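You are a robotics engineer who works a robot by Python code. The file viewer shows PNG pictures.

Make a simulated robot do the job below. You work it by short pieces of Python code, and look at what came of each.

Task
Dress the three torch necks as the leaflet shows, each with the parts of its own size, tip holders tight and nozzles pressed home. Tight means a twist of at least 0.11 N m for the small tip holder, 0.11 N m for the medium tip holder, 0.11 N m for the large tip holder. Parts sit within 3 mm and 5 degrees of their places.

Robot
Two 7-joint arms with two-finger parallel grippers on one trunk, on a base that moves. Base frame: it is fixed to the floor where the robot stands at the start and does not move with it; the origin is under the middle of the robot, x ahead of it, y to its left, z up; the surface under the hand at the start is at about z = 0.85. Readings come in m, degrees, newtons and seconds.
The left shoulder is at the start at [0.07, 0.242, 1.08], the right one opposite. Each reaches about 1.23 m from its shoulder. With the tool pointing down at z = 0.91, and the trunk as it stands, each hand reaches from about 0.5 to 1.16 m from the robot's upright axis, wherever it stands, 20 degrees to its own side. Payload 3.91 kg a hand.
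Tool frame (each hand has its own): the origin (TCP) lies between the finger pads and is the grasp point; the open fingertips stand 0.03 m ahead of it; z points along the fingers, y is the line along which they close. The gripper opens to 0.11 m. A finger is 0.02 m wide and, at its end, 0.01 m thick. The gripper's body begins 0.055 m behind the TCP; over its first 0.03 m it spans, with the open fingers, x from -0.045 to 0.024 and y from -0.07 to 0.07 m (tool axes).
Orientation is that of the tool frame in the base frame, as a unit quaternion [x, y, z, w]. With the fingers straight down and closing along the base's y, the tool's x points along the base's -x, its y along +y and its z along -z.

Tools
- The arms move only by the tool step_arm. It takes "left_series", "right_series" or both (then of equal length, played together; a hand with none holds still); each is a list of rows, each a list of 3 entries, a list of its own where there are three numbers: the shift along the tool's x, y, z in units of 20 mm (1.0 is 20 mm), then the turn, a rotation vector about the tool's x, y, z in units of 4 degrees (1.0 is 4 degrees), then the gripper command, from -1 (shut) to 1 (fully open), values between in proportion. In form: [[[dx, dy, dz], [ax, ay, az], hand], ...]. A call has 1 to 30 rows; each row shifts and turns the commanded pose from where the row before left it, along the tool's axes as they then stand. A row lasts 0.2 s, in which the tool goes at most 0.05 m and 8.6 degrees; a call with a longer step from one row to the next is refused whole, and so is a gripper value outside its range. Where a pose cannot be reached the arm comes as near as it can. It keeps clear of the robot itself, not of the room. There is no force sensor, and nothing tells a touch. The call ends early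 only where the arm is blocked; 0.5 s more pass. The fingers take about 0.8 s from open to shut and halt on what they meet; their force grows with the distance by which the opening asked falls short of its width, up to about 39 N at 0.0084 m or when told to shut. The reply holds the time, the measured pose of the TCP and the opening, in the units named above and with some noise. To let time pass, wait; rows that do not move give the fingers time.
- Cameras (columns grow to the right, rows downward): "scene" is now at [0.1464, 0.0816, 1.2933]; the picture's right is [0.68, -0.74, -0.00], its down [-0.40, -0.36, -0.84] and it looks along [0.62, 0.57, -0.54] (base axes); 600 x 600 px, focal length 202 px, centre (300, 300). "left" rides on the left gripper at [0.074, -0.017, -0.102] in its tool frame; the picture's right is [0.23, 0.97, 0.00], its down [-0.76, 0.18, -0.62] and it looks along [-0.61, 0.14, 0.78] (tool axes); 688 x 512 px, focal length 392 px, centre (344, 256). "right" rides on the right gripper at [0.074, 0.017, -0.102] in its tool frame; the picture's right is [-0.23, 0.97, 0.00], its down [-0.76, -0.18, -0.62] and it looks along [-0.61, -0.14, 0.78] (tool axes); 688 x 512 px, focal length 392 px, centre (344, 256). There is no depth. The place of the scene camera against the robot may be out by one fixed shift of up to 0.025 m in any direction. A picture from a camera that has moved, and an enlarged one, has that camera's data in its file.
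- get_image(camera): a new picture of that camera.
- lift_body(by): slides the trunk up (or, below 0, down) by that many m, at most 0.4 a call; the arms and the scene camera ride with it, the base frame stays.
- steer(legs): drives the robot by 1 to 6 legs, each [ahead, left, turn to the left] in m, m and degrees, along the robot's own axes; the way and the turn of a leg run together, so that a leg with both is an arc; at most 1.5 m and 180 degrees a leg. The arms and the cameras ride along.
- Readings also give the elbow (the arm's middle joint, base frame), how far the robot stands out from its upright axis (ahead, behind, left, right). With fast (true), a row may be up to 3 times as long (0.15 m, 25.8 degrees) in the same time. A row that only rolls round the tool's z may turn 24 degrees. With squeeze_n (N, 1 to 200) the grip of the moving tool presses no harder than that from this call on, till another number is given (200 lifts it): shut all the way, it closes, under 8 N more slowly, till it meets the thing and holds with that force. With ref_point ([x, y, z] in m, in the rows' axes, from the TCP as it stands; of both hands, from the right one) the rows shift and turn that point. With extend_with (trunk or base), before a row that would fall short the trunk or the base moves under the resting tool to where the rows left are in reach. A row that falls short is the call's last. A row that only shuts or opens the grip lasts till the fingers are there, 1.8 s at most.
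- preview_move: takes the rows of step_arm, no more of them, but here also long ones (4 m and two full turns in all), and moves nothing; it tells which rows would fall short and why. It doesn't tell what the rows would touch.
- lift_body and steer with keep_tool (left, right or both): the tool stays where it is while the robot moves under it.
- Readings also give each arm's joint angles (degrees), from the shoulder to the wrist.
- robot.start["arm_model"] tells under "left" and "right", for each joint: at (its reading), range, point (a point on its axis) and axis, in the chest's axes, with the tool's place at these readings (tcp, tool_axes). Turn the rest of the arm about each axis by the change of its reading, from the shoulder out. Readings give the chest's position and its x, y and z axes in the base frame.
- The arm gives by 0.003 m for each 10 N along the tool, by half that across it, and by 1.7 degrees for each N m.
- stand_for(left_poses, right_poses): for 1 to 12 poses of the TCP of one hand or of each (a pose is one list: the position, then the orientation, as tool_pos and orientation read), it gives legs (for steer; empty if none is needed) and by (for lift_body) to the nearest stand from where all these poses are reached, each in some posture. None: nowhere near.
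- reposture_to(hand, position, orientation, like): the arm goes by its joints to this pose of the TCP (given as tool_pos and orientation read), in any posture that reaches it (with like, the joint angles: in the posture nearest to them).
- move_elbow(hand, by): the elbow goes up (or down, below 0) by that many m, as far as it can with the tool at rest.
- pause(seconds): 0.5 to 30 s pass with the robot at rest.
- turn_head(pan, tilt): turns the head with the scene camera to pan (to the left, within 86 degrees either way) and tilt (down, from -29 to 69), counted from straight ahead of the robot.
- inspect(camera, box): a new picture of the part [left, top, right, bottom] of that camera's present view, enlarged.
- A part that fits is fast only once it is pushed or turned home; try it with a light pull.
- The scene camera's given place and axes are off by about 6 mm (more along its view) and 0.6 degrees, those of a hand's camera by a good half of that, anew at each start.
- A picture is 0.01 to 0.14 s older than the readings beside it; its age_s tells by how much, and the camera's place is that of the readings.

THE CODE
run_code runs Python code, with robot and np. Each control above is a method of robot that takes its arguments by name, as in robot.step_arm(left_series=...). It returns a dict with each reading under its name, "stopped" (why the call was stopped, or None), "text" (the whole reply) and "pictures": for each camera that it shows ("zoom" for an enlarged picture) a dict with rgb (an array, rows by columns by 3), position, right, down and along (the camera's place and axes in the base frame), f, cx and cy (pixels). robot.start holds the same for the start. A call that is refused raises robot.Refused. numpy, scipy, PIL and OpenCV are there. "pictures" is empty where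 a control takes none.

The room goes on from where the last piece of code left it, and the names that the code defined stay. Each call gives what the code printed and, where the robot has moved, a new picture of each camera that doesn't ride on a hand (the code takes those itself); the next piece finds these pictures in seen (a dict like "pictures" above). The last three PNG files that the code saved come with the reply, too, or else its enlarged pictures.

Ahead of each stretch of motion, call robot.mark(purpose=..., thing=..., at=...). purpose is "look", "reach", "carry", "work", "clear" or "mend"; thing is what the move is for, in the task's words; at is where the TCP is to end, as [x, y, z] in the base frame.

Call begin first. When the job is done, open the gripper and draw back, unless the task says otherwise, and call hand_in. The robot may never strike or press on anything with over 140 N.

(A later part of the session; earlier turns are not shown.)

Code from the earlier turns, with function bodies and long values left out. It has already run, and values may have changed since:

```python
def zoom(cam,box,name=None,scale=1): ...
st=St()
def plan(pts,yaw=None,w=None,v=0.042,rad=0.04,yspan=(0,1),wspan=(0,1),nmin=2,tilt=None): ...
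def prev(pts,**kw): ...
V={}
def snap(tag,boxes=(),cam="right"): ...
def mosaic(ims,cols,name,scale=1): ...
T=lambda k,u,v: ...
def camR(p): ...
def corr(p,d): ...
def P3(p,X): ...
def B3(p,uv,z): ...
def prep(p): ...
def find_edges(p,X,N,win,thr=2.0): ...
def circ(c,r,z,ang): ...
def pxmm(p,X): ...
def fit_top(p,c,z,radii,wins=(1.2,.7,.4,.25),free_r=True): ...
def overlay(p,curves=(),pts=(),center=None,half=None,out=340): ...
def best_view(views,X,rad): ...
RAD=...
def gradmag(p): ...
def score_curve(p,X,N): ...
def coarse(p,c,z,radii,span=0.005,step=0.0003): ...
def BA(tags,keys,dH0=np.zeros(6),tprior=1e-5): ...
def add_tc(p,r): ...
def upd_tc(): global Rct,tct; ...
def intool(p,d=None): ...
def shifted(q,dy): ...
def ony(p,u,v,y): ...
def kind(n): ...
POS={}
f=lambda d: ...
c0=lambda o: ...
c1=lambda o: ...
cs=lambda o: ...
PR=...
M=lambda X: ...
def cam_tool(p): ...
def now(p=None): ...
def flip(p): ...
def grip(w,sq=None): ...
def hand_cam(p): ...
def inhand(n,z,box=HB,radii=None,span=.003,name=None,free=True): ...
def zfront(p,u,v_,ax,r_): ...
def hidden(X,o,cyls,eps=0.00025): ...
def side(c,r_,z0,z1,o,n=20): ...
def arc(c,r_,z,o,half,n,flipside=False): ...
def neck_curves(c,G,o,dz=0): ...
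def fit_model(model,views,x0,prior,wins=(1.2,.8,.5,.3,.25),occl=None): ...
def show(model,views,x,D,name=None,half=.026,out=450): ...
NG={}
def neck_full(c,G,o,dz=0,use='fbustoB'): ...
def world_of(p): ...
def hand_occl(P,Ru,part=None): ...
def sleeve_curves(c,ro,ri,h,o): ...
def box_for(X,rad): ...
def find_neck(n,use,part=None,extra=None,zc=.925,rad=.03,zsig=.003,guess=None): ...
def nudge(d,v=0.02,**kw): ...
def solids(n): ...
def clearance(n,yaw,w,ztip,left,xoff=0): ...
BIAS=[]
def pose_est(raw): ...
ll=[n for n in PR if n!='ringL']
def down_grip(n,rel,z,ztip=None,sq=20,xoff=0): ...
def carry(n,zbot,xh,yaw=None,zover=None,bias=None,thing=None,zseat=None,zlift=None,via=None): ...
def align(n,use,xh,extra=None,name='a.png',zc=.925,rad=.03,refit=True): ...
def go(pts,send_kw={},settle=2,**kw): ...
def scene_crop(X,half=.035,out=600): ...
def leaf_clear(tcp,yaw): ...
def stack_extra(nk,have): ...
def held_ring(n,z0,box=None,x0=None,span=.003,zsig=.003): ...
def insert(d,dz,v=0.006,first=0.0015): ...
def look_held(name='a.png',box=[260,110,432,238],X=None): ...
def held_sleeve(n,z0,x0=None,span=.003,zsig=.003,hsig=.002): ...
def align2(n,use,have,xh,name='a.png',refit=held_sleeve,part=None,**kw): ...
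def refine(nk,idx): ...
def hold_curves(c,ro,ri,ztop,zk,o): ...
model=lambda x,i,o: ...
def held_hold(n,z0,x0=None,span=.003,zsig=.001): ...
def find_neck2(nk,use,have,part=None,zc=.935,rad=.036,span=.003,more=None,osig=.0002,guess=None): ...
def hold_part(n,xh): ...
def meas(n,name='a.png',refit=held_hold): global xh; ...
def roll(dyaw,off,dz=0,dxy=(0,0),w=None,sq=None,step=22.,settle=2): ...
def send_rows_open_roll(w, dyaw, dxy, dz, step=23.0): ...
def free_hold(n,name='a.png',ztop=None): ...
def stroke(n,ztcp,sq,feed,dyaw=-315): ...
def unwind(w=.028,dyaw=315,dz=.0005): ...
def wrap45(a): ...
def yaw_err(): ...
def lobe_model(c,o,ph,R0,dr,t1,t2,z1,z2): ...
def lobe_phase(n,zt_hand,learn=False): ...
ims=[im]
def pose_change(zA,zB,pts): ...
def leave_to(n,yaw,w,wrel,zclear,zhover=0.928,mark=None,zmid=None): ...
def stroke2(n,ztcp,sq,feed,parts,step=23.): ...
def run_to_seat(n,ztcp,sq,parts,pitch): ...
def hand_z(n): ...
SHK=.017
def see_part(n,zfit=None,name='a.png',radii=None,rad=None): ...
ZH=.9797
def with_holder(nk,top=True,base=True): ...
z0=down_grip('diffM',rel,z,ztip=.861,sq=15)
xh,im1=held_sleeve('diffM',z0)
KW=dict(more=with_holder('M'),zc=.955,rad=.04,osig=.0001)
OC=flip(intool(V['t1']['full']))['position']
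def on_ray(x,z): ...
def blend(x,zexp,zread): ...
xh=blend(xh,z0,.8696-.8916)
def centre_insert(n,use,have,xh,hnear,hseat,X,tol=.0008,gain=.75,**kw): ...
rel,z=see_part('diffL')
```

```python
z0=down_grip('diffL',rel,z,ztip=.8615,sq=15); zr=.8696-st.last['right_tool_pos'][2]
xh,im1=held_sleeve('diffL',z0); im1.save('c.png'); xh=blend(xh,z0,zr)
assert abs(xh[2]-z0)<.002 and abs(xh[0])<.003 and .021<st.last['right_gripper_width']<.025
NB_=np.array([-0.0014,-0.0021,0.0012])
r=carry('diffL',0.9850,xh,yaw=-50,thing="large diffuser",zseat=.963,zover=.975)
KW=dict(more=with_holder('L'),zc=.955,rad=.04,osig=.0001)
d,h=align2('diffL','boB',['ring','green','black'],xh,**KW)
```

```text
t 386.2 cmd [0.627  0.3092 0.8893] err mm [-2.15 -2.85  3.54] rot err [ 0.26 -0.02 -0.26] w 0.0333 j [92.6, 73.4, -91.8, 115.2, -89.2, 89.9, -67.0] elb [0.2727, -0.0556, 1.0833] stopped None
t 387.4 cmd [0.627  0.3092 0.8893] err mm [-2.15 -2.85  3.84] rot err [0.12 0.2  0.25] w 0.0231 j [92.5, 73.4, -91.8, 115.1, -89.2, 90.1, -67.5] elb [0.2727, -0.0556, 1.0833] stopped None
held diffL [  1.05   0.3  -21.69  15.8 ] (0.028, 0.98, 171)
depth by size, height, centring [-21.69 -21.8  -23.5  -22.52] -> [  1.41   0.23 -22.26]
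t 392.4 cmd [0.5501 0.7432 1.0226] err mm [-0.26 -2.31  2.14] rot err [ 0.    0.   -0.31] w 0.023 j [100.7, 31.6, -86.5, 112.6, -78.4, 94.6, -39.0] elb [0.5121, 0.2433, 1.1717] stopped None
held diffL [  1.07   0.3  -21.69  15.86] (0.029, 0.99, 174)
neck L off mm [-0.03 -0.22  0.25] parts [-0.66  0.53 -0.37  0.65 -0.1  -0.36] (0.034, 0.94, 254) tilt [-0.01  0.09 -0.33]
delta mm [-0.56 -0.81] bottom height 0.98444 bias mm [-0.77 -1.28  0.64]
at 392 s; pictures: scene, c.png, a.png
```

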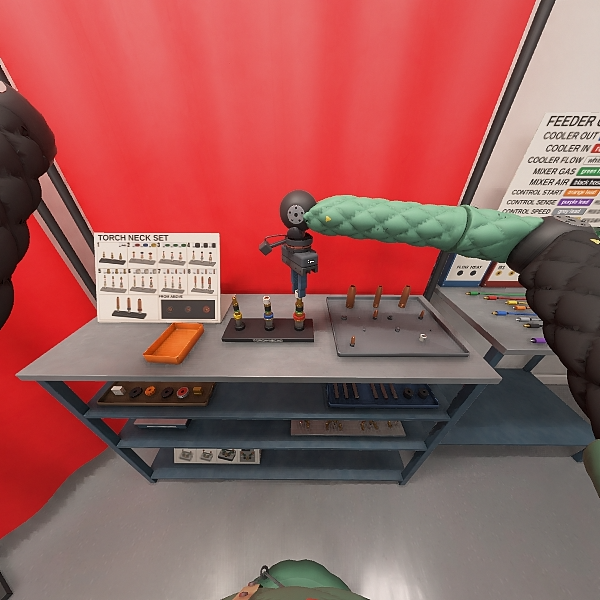

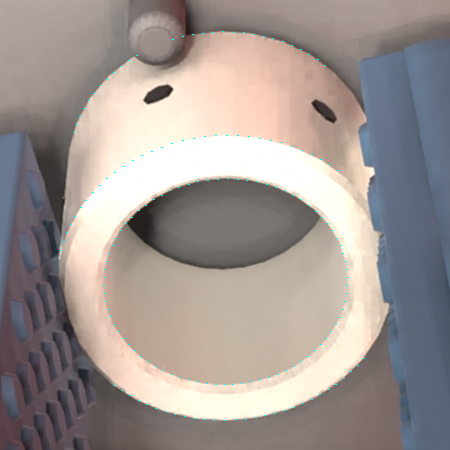

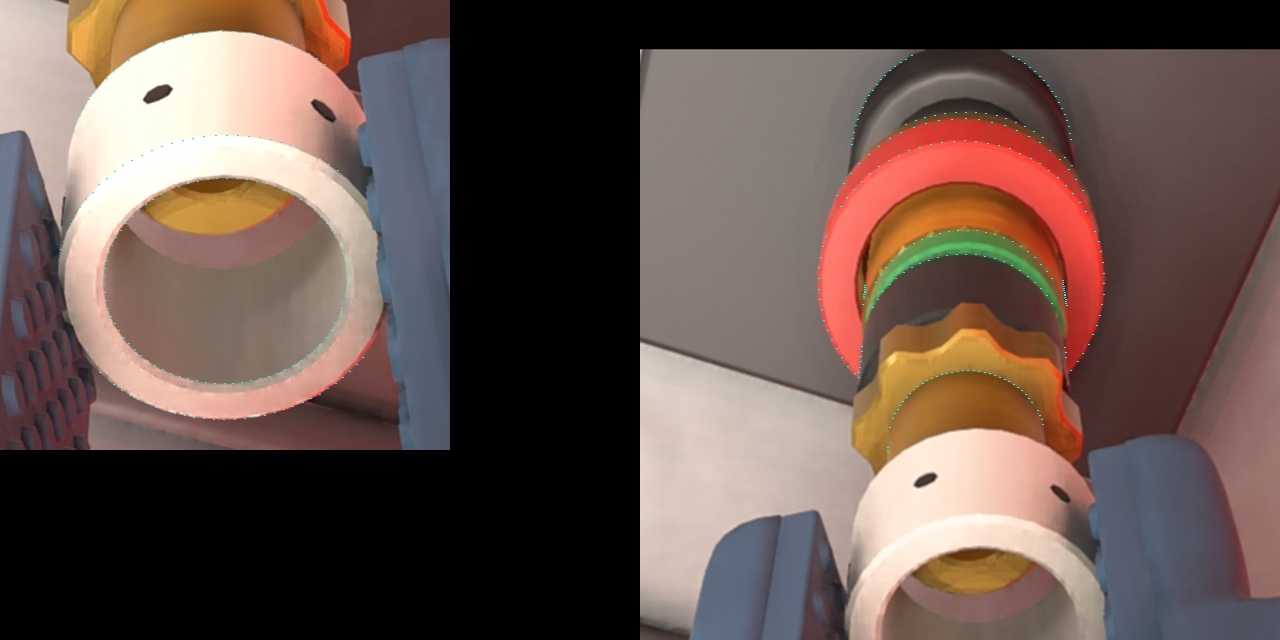

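```python
centre_insert('diffL','boB',['ring','green','black'],xh,.9820,.9624,np.r_[NG['L'][:2],.97],**KW)
```

```text
neck L off mm [-0.03 -0.22  0.26] parts [-0.66  0.54 -0.36  0.66 -0.09 -0.35] (0.033, 0.94, 256) tilt [-0.01  0.09 -0.33]
delta mm [-0.56 -0.81] bottom height 0.98443 bias mm [-0.77 -1.28  0.64]
t 393.1 cmd [0.5496 0.7426 1.0201] err mm [-0.74 -1.8   0.68] rot err [-0.06  0.15 -0.16] w 0.023 j [100.6, 31.7, -86.6, 112.9, -78.6, 94.6, -38.9] elb [0.5131, 0.2411, 1.1682] stopped None
neck L off mm [ 1.7  -1.28 -0.61] parts [-0.69  0.55 -0.37  0.67 -0.15 -0.35] (0.044, 0.93, 274) tilt [-0.09 -0.05 -0.18]
delta mm [0.35 0.65] bottom height 0.98259 bias mm [-1.36 -2.08  1.22]
t 395.0 cmd [0.5498 0.743  0.9999] err mm [-1.45 -1.79  1.87] rot err [ 0.    0.   -0.16] w 0.023 j [99.3, 31.8, -87.3, 113.4, -80.1, 93.6, -38.7] elb [0.5124, 0.235, 1.1575] stopped None
at 395 s; pictures: scene, b.png, a.png
```

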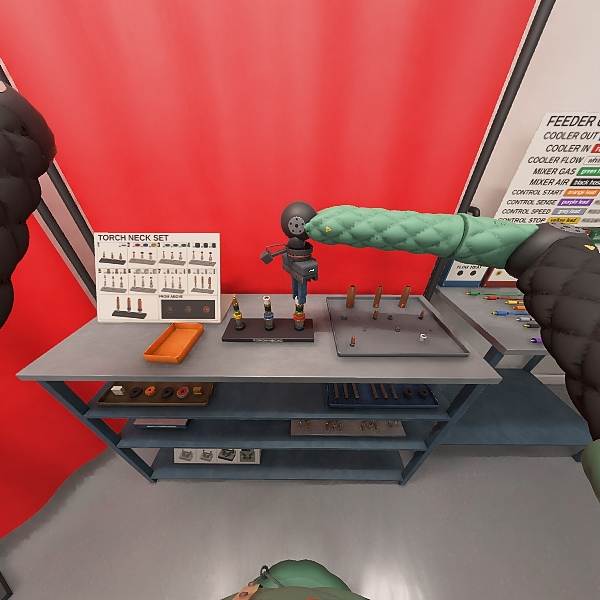

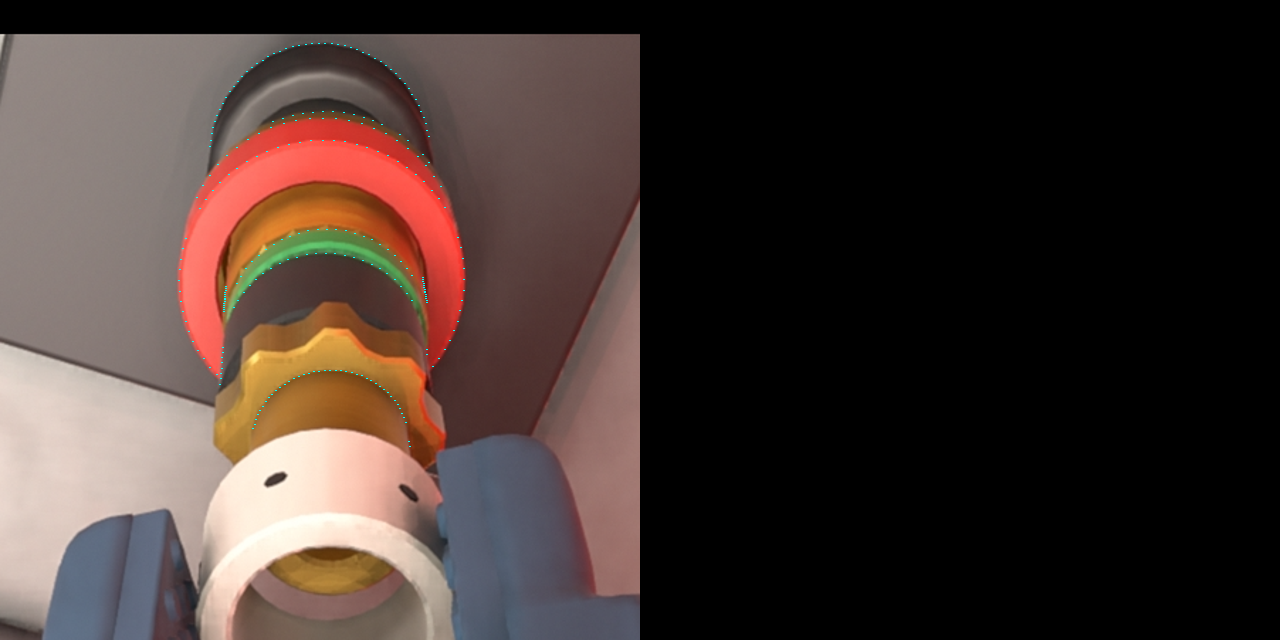

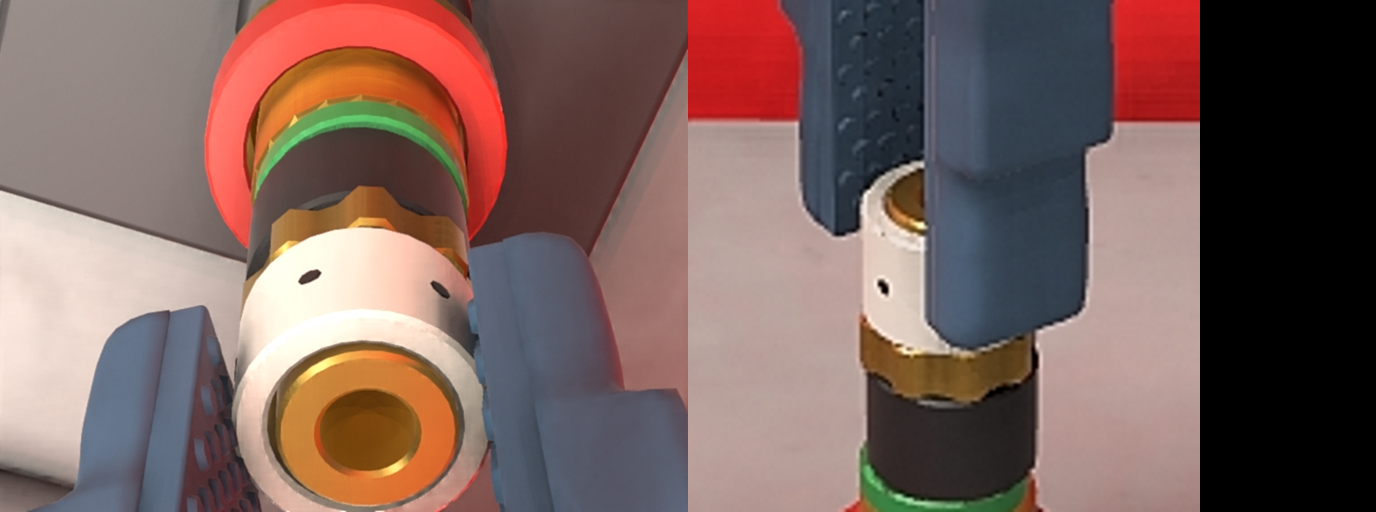

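```python
ll.remove('diffL')
r=leave_to('diffS',-30,.027,.034,1.018,mark=("large diffuser","small diffuser"),zmid=1.0)
rel,z=see_part('diffS')
scene_crop(np.r_[NG['L'][:2],.955],half=.04,out=500)[0].save('b.png')
```

```text
t 395.8 cmd [0.5498 0.743  0.9999] err mm [-1.35 -1.79  1.47] rot err [-0.06  0.15  0.2 ] w 0.0336 j [99.3, 31.8, -87.3, 113.4, -80.1, 93.7, -39.2] elb [0.5124, 0.235, 1.1575] stopped None
t 400.2 cmd [0.5688 0.3619 0.9272] err mm [-2.8  -0.99  0.8 ] rot err [ 0.22 -0.06 -0.27] w 0.0278 j [91.9, 72.9, -86.9, 123.8, -87.1, 93.4, -89.8] elb [0.2771, -0.0514, 1.0888] stopped None
part diffS [0.568  0.3616 0.8701] map [0.5676 0.3609 0.8701] z est [0.928  0.9281 0.927 ] 0.9276 rel mm [1.56 1.47] (0.033, 0.99, 180) tilt [ 0.13 -0.16 -0.21]
at 400 s; pictures: scene, a.png, b.png
```

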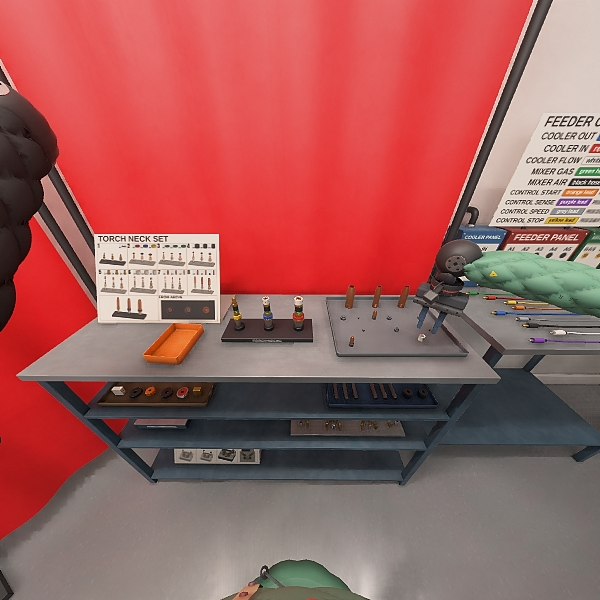

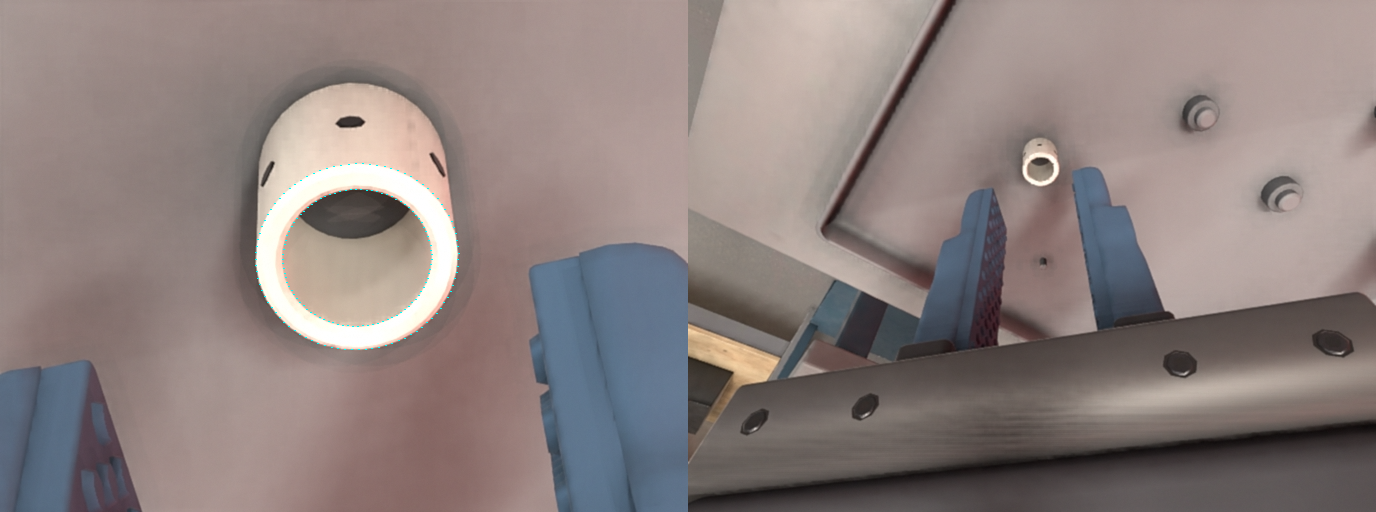

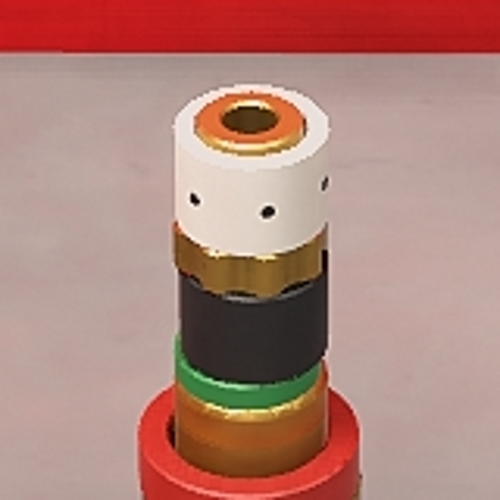

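```python
import inspect as _i
z0=down_grip('diffS',rel,z,ztip=.861,sq=15); zr=.8696-st.last['right_tool_pos'][2]
print(z0,zr,st.last['right_opening'] if 'right_opening' in st.last else st.last.keys())
xh,im=held_sleeve('diffS',z0); xh=blend(xh,z0,zr); print(xh)
mosaic([im,robot.get_image(camera="right")['pictures']['right']['rgb']],2,'a.png')
```

```text
t 401.5 cmd [0.5704 0.3634 0.8906] err mm [-0.26 -2.46  0.9 ] rot err [ 0.11 -0.03 -0.27] w 0.0278 j [89.2, 72.6, -88.6, 123.5, -90.1, 90.4, -90.0] elb [0.2763, -0.0532, 1.0823] stopped None
t 403.0 cmd [0.5704 0.3634 0.8906] err mm [-0.46 -2.36  1.3 ] rot err [-0.08  0.14  0.34] w 0.0149 j [89.2, 72.5, -88.6, 123.4, -90.1, 90.7, -90.5] elb [0.2817, -0.0522, 1.0821] stopped None
-0.021299999999999986 -0.022299999999999986 dict_keys(['stopped', 'text', 'clock', 'left_tool_pos', 'left_orientation', 'left_gripper_width', 'left_joint angles', 'left_elbow', 'right_tool_pos', 'right_orientation', 'right_gripper_width', 'right_joint angles', 'right_elbow', "right joints allow a turn about the tool's z of", 'trunk travel left (down, up)', 'robot x, y, heading', 'stands out', 'chest position', 'chest axes', 'head pan, tilt', 'pictures'])
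held diffS [ -2.32   0.41 -21.09  15.58] (0.037, 0.99, 143)
depth by size, height, centring [-21.09 -21.3  -22.3  -22.81] -> [ -1.9    0.33 -21.79]
[-0.0019  0.0003 -0.0218]
at 403 s; pictures: scene, a.png
```

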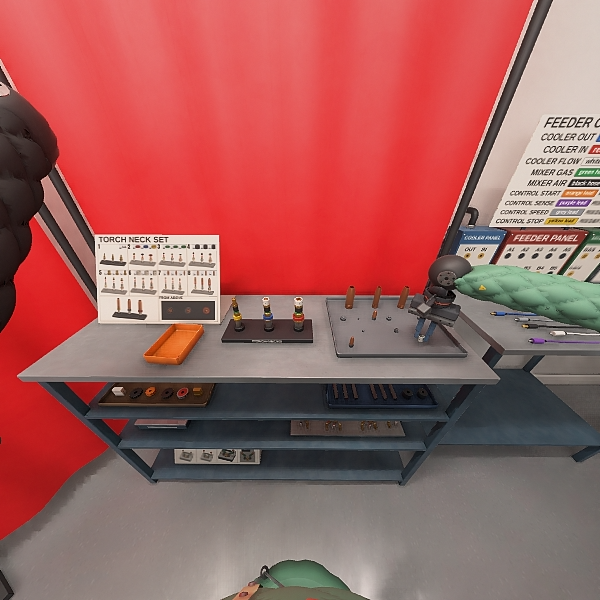

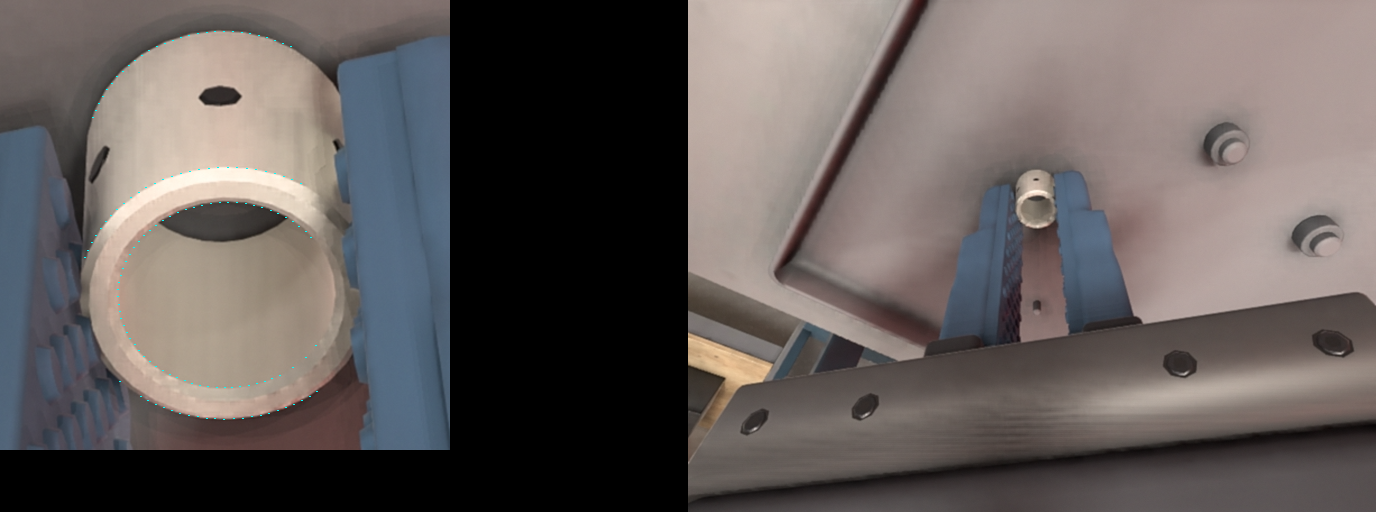

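```python
print([(b[0],b[2],(b[3]*1000).round(1)) for b in BIAS[-12:]])
NB_=np.array([-.0016,-.0018,.001])
carry('diffS',0.9855,xh,yaw=-10,thing="small diffuser",zseat=.963,zover=.982)
KW=dict(more=with_holder('S'),zc=.955,rad=.04,osig=.0001)
d,h=align2('diffS','boB',['ring','green','black'],xh,**KW)
```

```text
[('holdM', -250, array([-1.6, -1.2, -0.2])), ('holdS', 80, array([-1.3, -1.3, -1.7])), ('holdS', 80, array([-1.6, -1.7, -2. ])), ('holdS', 80, array([-1.4, -1.3, -1. ])), ('holdS', -248, array([-1.2, -2.4, -0.5])), ('diffM', -70, array([-2.7, -2.2,  2. ])), ('diffM', -70, array([-2.7, -2.2,  2. ])), ('diffM', -70, array([-2.1, -2.8,  2.3])), ('diffM', -70, array([-1.9, -2.3,  2.1])), ('diffL', -50, array([-0.8, -1.3,  0.6])), ('diffL', -50, array([-0.8, -1.3,  0.6])), ('diffL', -50, array([-1.4, -2.1,  1.2]))]
t 409.0 cmd [0.526  0.9302 1.0228] err mm [-2.86 -3.28 -0.19] rot err [-0.03 -0.34  0.02] w 0.0149 j [99.6, 11.8, -85.6, 99.3, -80.3, 94.6, -72.8] elb [0.5437, 0.4248, 1.1719] stopped None
held diffS [ -2.33   0.41 -21.03  15.6 ] (0.036, 0.99, 144)
neck S off mm [ 0.34 -1.29  1.66] parts [ 0.31 -0.36 -0.2  -0.16 -0.33 -0.13] (0.055, 0.94, 298) tilt [-0.07 -0.25 -0.02]
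delta mm [0.54 0.09] bottom height 0.98499 bias mm [-2.31 -1.84  0.5 ]
at 409 s; pictures: scene, a.png
```

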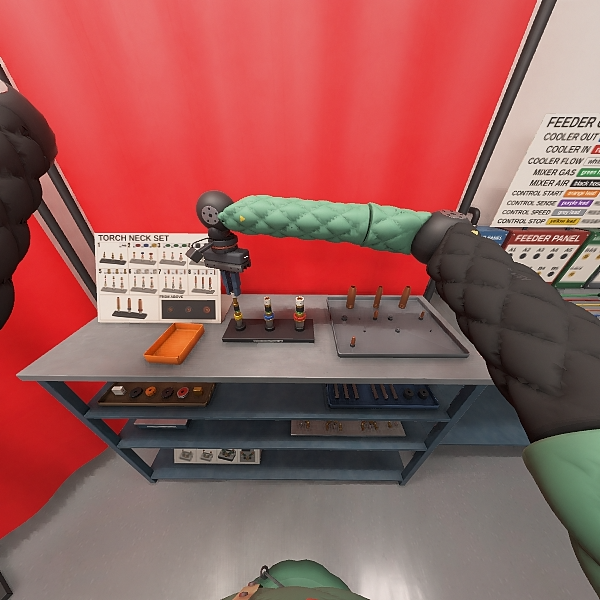

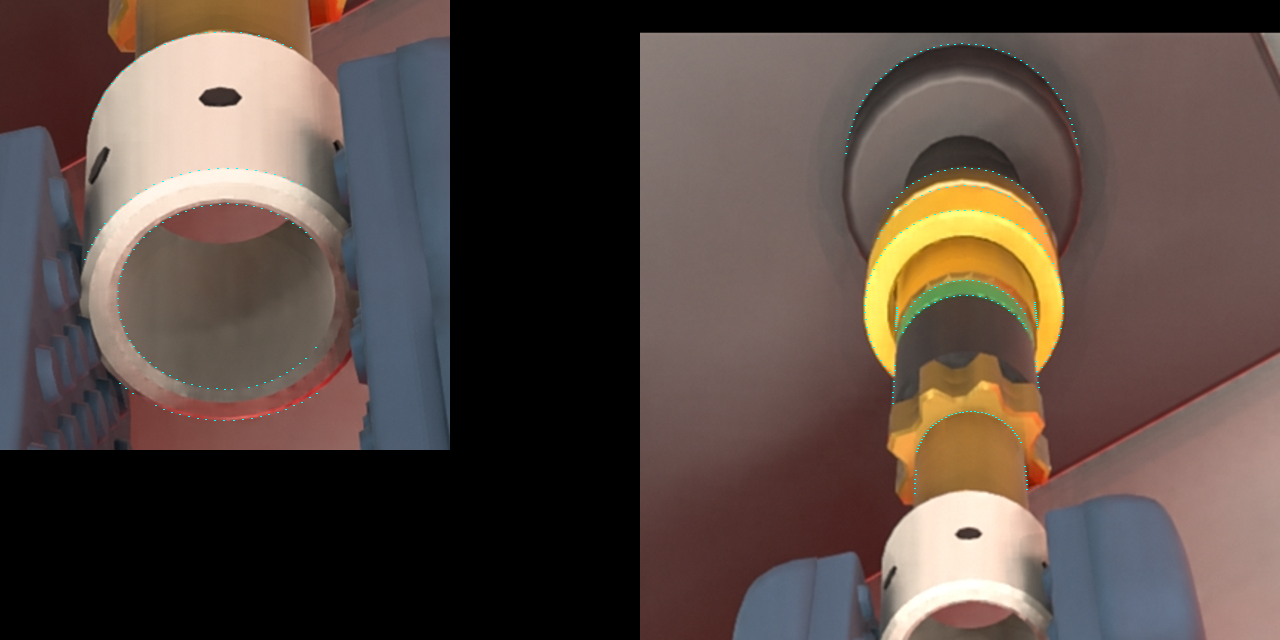

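```python
insert(d*.7,.9624-h,first=h-.9820,v=.005); look_held(X=np.r_[NG['S'][:2],.97])
d2,h2=align2('diffS','boB',['ring','green','black'],xh,name='b.png',**KW)
```

```text
t 410.9 cmd [0.5263 0.9302 1.0002] err mm [-3.24 -1.85  2.1 ] rot err [-0.02 -0.23  0.02] w 0.0148 j [98.9, 11.8, -87.1, 99.7, -81.1, 93.1, -72.8] elb [0.5402, 0.4255, 1.1662] stopped None
held diffS [  0.15  -0.04 -24.37  17.98] (0.065, 0.88, 141)
neck S off mm [-0.98 -0.77  0.56] parts [ 0.35 -0.37 -0.16 -0.18 -0.31 -0.11] (0.041, 0.93, 332) tilt [-0.09 -0.1   0.09]
delta mm [-0.06 -0.47] bottom height 0.96282 bias mm [-1.99 -1.33  0.91]
at 411 s; pictures: scene, a.png, b.png
```

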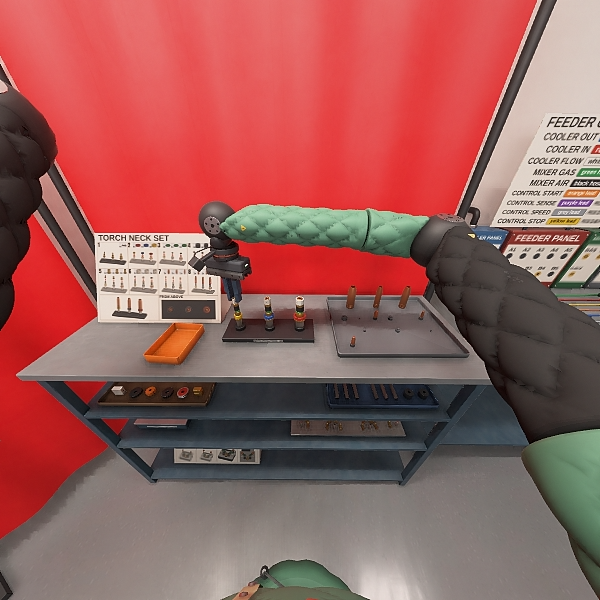

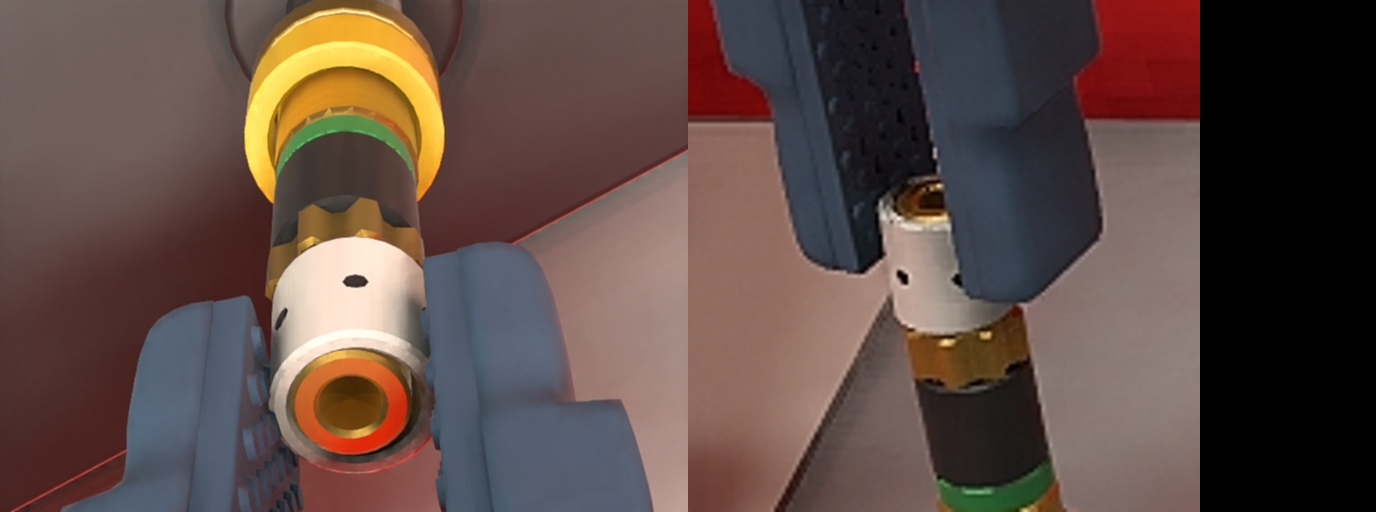

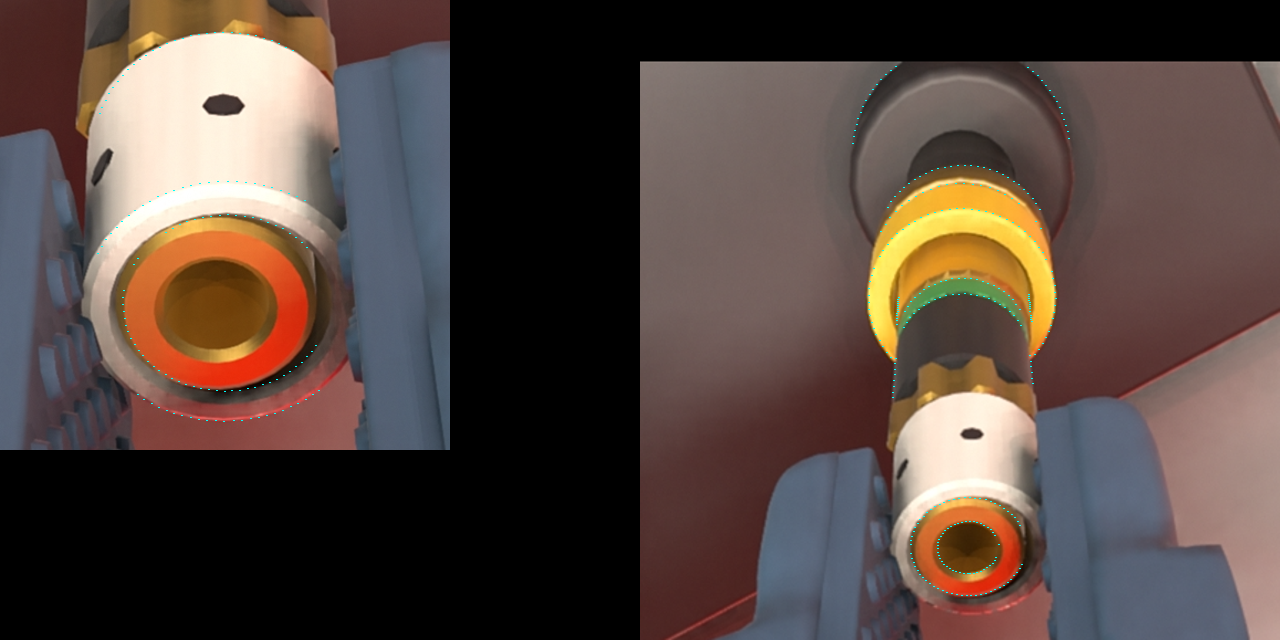

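```python
ll.remove('diffS'); print(ll)
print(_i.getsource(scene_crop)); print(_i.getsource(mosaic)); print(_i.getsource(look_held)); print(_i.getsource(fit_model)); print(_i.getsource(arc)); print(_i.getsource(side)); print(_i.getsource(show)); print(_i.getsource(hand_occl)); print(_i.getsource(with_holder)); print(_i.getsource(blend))
ims=[scene_crop(np.r_[POS[n][:2],.872],10,450) for n in ('tipL','tipM','tipS')]
mosaic(ims,3,'a.png')
print({k:POS[k] for k in ll})
```

```text
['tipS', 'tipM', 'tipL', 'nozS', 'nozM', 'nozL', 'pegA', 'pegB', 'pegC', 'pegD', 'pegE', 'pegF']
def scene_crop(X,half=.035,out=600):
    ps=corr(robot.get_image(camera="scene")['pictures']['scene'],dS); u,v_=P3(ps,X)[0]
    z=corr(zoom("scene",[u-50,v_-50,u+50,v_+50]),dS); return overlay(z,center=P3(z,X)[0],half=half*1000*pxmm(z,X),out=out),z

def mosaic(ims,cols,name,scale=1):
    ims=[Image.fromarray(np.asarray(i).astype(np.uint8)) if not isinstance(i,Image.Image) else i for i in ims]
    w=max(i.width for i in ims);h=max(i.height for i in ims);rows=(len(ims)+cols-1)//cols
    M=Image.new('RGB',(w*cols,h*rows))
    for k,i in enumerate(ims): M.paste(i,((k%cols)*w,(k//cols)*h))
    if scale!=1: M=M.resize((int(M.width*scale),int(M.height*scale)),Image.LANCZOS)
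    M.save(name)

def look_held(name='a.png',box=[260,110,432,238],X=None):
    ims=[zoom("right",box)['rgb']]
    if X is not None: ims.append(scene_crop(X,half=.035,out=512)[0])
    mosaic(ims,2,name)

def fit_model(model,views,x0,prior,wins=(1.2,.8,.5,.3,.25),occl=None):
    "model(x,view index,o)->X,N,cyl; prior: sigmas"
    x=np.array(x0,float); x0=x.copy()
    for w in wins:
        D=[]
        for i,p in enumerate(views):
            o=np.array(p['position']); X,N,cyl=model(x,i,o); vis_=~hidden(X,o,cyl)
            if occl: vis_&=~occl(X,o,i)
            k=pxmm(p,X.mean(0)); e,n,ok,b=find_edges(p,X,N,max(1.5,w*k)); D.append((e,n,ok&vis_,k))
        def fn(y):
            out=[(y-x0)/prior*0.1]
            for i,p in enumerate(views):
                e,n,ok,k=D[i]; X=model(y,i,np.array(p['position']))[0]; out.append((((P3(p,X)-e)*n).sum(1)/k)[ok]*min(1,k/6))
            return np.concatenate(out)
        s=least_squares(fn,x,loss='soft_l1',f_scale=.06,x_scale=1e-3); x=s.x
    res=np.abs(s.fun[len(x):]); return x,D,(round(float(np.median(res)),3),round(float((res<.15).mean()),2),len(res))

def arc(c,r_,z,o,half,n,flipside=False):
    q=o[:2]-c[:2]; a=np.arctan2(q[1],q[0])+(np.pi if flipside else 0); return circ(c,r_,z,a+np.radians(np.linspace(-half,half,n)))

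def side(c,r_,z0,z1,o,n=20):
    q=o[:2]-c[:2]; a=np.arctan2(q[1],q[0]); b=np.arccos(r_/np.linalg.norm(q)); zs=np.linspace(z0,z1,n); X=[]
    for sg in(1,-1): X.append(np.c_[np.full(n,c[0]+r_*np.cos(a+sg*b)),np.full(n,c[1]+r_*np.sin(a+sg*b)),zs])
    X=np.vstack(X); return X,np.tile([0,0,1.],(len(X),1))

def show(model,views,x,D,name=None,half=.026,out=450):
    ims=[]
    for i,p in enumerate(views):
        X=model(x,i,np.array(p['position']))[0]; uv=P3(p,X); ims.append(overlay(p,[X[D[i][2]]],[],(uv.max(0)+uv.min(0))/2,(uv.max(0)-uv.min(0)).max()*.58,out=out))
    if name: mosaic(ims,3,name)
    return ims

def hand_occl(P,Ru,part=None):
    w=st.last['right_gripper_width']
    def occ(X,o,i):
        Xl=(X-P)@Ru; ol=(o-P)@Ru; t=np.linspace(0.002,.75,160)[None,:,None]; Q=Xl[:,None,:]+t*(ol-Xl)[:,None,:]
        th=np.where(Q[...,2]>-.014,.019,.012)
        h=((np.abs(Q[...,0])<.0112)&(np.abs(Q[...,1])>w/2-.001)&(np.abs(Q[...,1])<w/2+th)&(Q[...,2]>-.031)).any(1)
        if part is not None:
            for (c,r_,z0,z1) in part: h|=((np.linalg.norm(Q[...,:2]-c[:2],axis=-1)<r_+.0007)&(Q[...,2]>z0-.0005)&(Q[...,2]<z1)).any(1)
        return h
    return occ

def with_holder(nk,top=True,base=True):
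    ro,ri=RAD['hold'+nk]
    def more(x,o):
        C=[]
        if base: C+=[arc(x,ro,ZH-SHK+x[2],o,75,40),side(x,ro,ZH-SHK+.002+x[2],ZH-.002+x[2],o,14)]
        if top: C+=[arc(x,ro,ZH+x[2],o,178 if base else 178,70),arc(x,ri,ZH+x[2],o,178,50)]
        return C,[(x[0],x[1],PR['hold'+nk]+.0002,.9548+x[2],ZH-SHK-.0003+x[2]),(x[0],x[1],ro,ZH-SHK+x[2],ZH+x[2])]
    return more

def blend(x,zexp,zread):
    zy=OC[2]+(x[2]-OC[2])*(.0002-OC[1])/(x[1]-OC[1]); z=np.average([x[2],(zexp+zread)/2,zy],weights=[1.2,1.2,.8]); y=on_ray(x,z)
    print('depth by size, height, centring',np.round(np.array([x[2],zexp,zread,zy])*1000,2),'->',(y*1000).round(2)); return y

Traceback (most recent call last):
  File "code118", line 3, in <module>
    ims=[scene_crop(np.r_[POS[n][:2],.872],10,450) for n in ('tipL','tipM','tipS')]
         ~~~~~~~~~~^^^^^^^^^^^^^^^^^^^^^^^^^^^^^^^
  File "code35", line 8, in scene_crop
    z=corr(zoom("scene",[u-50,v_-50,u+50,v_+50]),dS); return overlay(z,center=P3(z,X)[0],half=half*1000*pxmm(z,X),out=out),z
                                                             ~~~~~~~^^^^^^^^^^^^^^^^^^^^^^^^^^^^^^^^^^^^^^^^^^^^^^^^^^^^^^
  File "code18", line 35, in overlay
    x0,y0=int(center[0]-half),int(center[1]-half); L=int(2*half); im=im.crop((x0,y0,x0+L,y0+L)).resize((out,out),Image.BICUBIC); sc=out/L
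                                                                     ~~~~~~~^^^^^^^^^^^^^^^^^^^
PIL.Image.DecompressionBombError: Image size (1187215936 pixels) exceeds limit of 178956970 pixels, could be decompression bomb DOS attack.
at 411 s; pictures: 857_zoom.png
```

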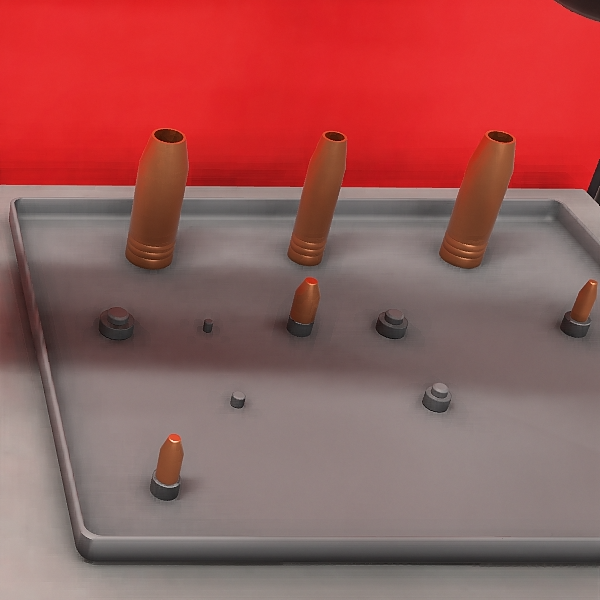

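```python
crops={n:scene_crop(np.r_[POS[n][:2],.872],.028,450) for n in ('tipL','tipM','tipS')}
crops.update({n:scene_crop(np.r_[POS[n][:2],.897],.055,450) for n in ('nozL','nozM','nozS')})
mosaic([c[0] for c in crops.values()],3,'a.png')
a=zoom('scene',[96,232,160,296])['rgb']; b=zoom('scene',[155,232,225,302])['rgb']; c=zoom('scene',[96,280,160,330])['rgb']; d_=zoom('scene',[155,280,225,330])['rgb']
mosaic([a,b,c,d_],2,'b.png')
print({k:POS[k] for k in ll})
```

```text
{'tipS': array([0.6799, 0.3288, 0.8886]), 'tipM': array([0.5116, 0.5752, 0.8881]), 'tipL': array([0.6565, 0.4881, 0.8886]), 'nozS': array([0.7341, 0.473 , 0.9412]), 'nozM': array([0.7496, 0.3743, 0.9413]), 'nozL': array([0.7196, 0.5712, 0.941 ]), 'pegA': array([0.6404, 0.5949, 0.8638]), 'pegB': array([0.6485, 0.5415, 0.8584]), 'pegC': array([0.5842, 0.5316, 0.8582]), 'pegD': array([0.6648, 0.4346, 0.8644]), 'pegE': array([0.6006, 0.4248, 0.8632]), 'pegF': array([0.6171, 0.3178, 0.8579])}
at 411 s; pictures: a.png, b.png
```

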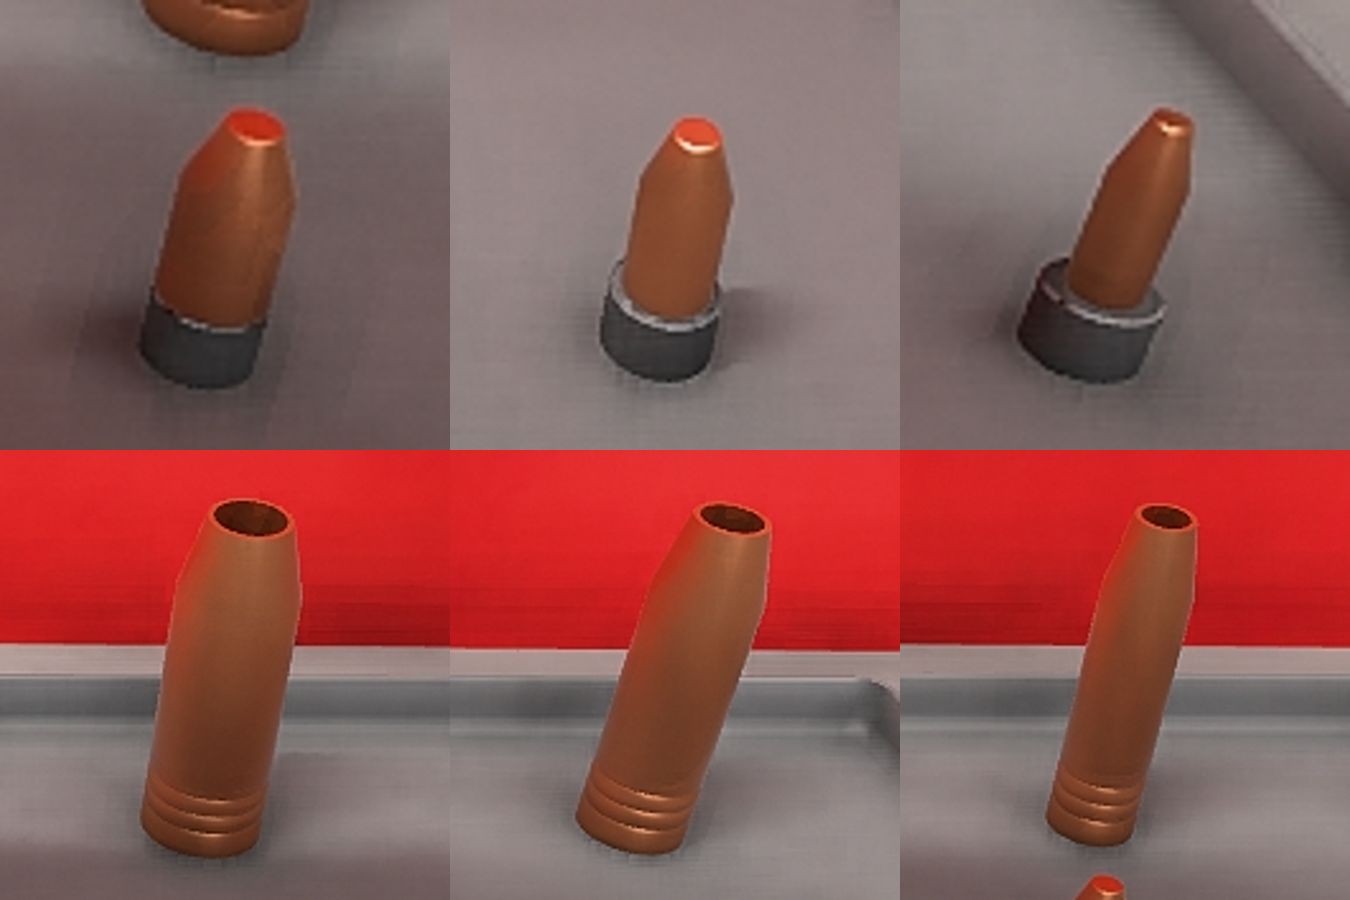

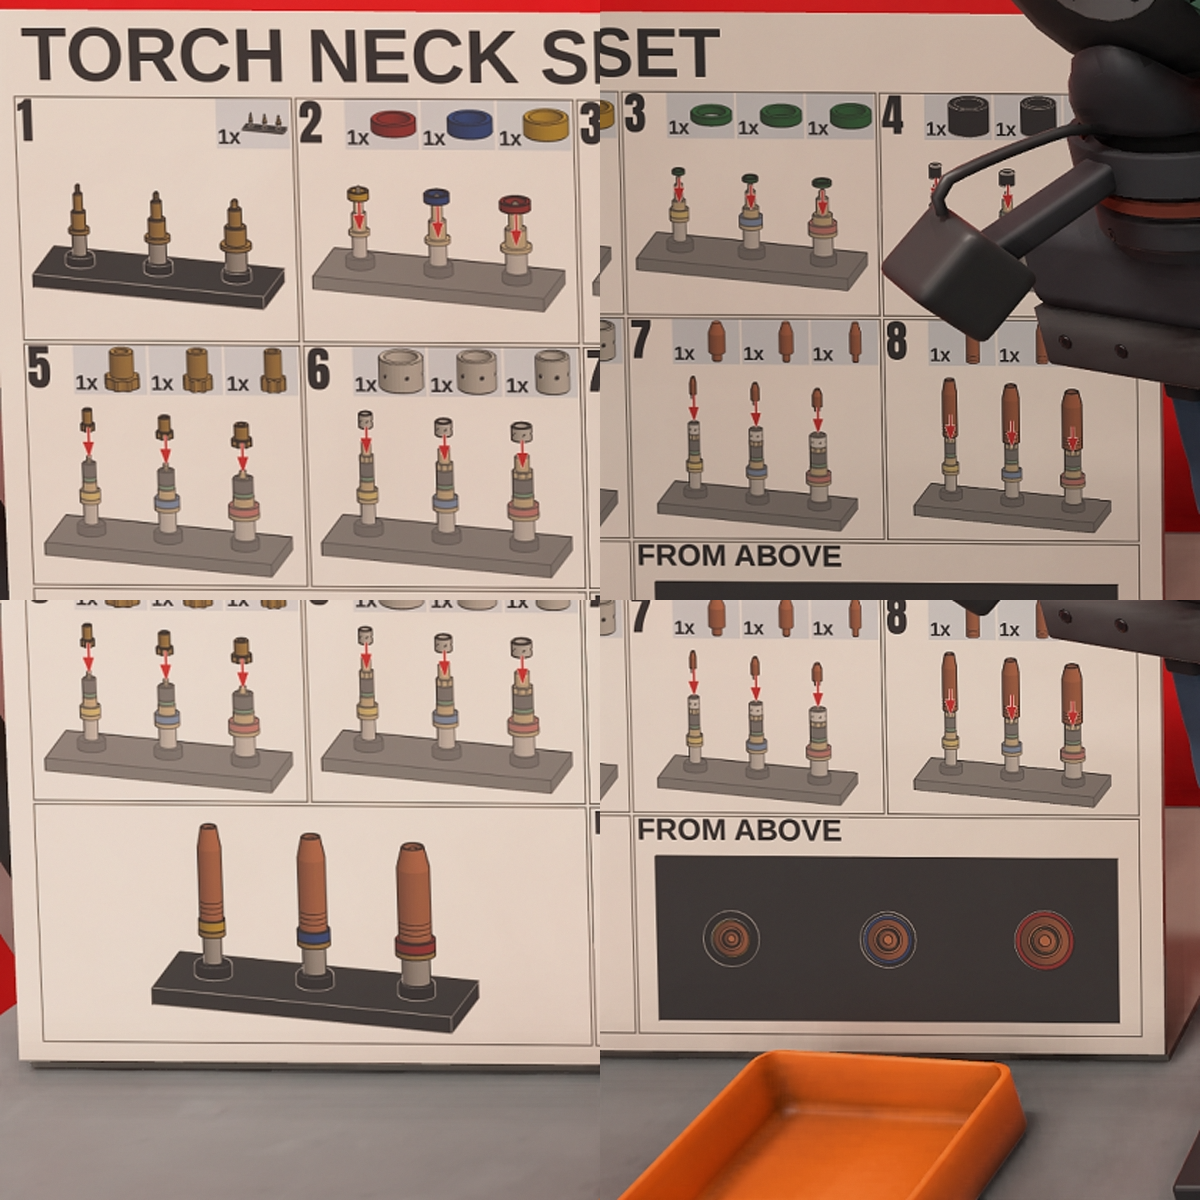

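```python
def cone_side(c,r0,z0,r1,z1,o,n=16,f=(.08,.92)):
    q=o[:2]-c[:2]; a=np.arctan2(q[1],q[0]); s=(r0-r1)/(z1-z0); b=np.arccos(np.clip((r0+s*(z0-o[2]))/np.linalg.norm(q),-1,1))
    t=np.linspace(f[0],f[1],n); X=[];T=[]
    for sg in(1,-1):
        u=np.array([np.cos(a+sg*b),np.sin(a+sg*b)]); r_=r0+(r1-r0)*t
        X.append(np.c_[c[0]+r_*u[0],c[1]+r_*u[1],z0+(z1-z0)*t]); tt=np.r_[(r1-r0)*u,z1-z0]; T.append(np.tile(tt/np.linalg.norm(tt),(n,1)))
    return np.vstack(X),np.vstack(T)
def cat(C,cyl=[]): return np.vstack([a for a,b in C]),np.vstack([b for a,b in C]),cyl
GEO={}; ims=[]
for n,rb,rt in (('tipL',.0071,.0035),('tipM',.0058,.0029),('tipS',.0047,.0023)):
    p=crops[n][1]
    def model(x,i,o):
        c=x[:2]; rb,rt,zt,zc,zb=x[2:7]
        return cat([side(c,rb,zb+.002,zc-.001,o,16),cone_side(c,rb,zc,rt,zt,o),arc(c,rt,zt,o,70,16,True),arc(c,rb,zb,o,60,20)])
    x,D,q=fit_model(model,[p],np.r_[POS[n][:2],rb,rt,.8888,.879,.861],np.array([.002,.002,.002,.002,.002,.004,.0002]),wins=(1.5,1,.7,.5,.5))
    print(n,x[:2],(x[2:]*1000).round(2),q); ims+=show(model,[p],x,D); GEO[n]=x
for n,rb,rt in (('nozL',.0153,.0102),('nozM',.0128,.0085),('nozS',.0105,.007)):
    p=crops[n][1]
    def model(x,i,o):
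        c=x[:2]; rb,rt,zt,zc,zb=x[2:7]
        return cat([side(c,rb,zb+.02,zc-.002,o,26),cone_side(c,rb,zc,rt,zt,o),arc(c,rt,zt,o,70,16,True),arc(c,rb,zb,o,60,20)])
    x,D,q=fit_model(model,[p],np.r_[POS[n][:2],rb,rt,.9412,.921,.8535],np.array([.002,.002,.002,.002,.002,.004,.0002]),wins=(1.5,1,.7,.5,.5))
    print(n,x[:2],(x[2:]*1000).round(2),q); ims+=show(model,[p],x,D); GEO[n]=x
mosaic(ims,3,'a.png')
```

```text
tipL [0.6566 0.4881] [  6.81   3.31 887.83 877.8  861.01] (0.021, 0.96, 100)
tipM [0.5104 0.5753] [  5.61   2.79 888.98 879.44 860.99] (0.015, 0.98, 100)
tipS [0.6793 0.329 ] [  4.49   2.25 889.1  879.89 860.99] (0.01, 0.98, 100)
nozL [0.7182 0.5717] [ 14.69  10.45 940.25 921.85 853.49] (0.053, 0.95, 118)
nozM [0.7486 0.3744] [ 12.25   8.63 940.57 922.72 853.49] (0.025, 0.96, 120)
nozS [0.7335 0.4731] [ 10.38   7.36 940.38 923.16 853.49] (0.029, 0.97, 120)
at 411 s; pictures: a.png
```

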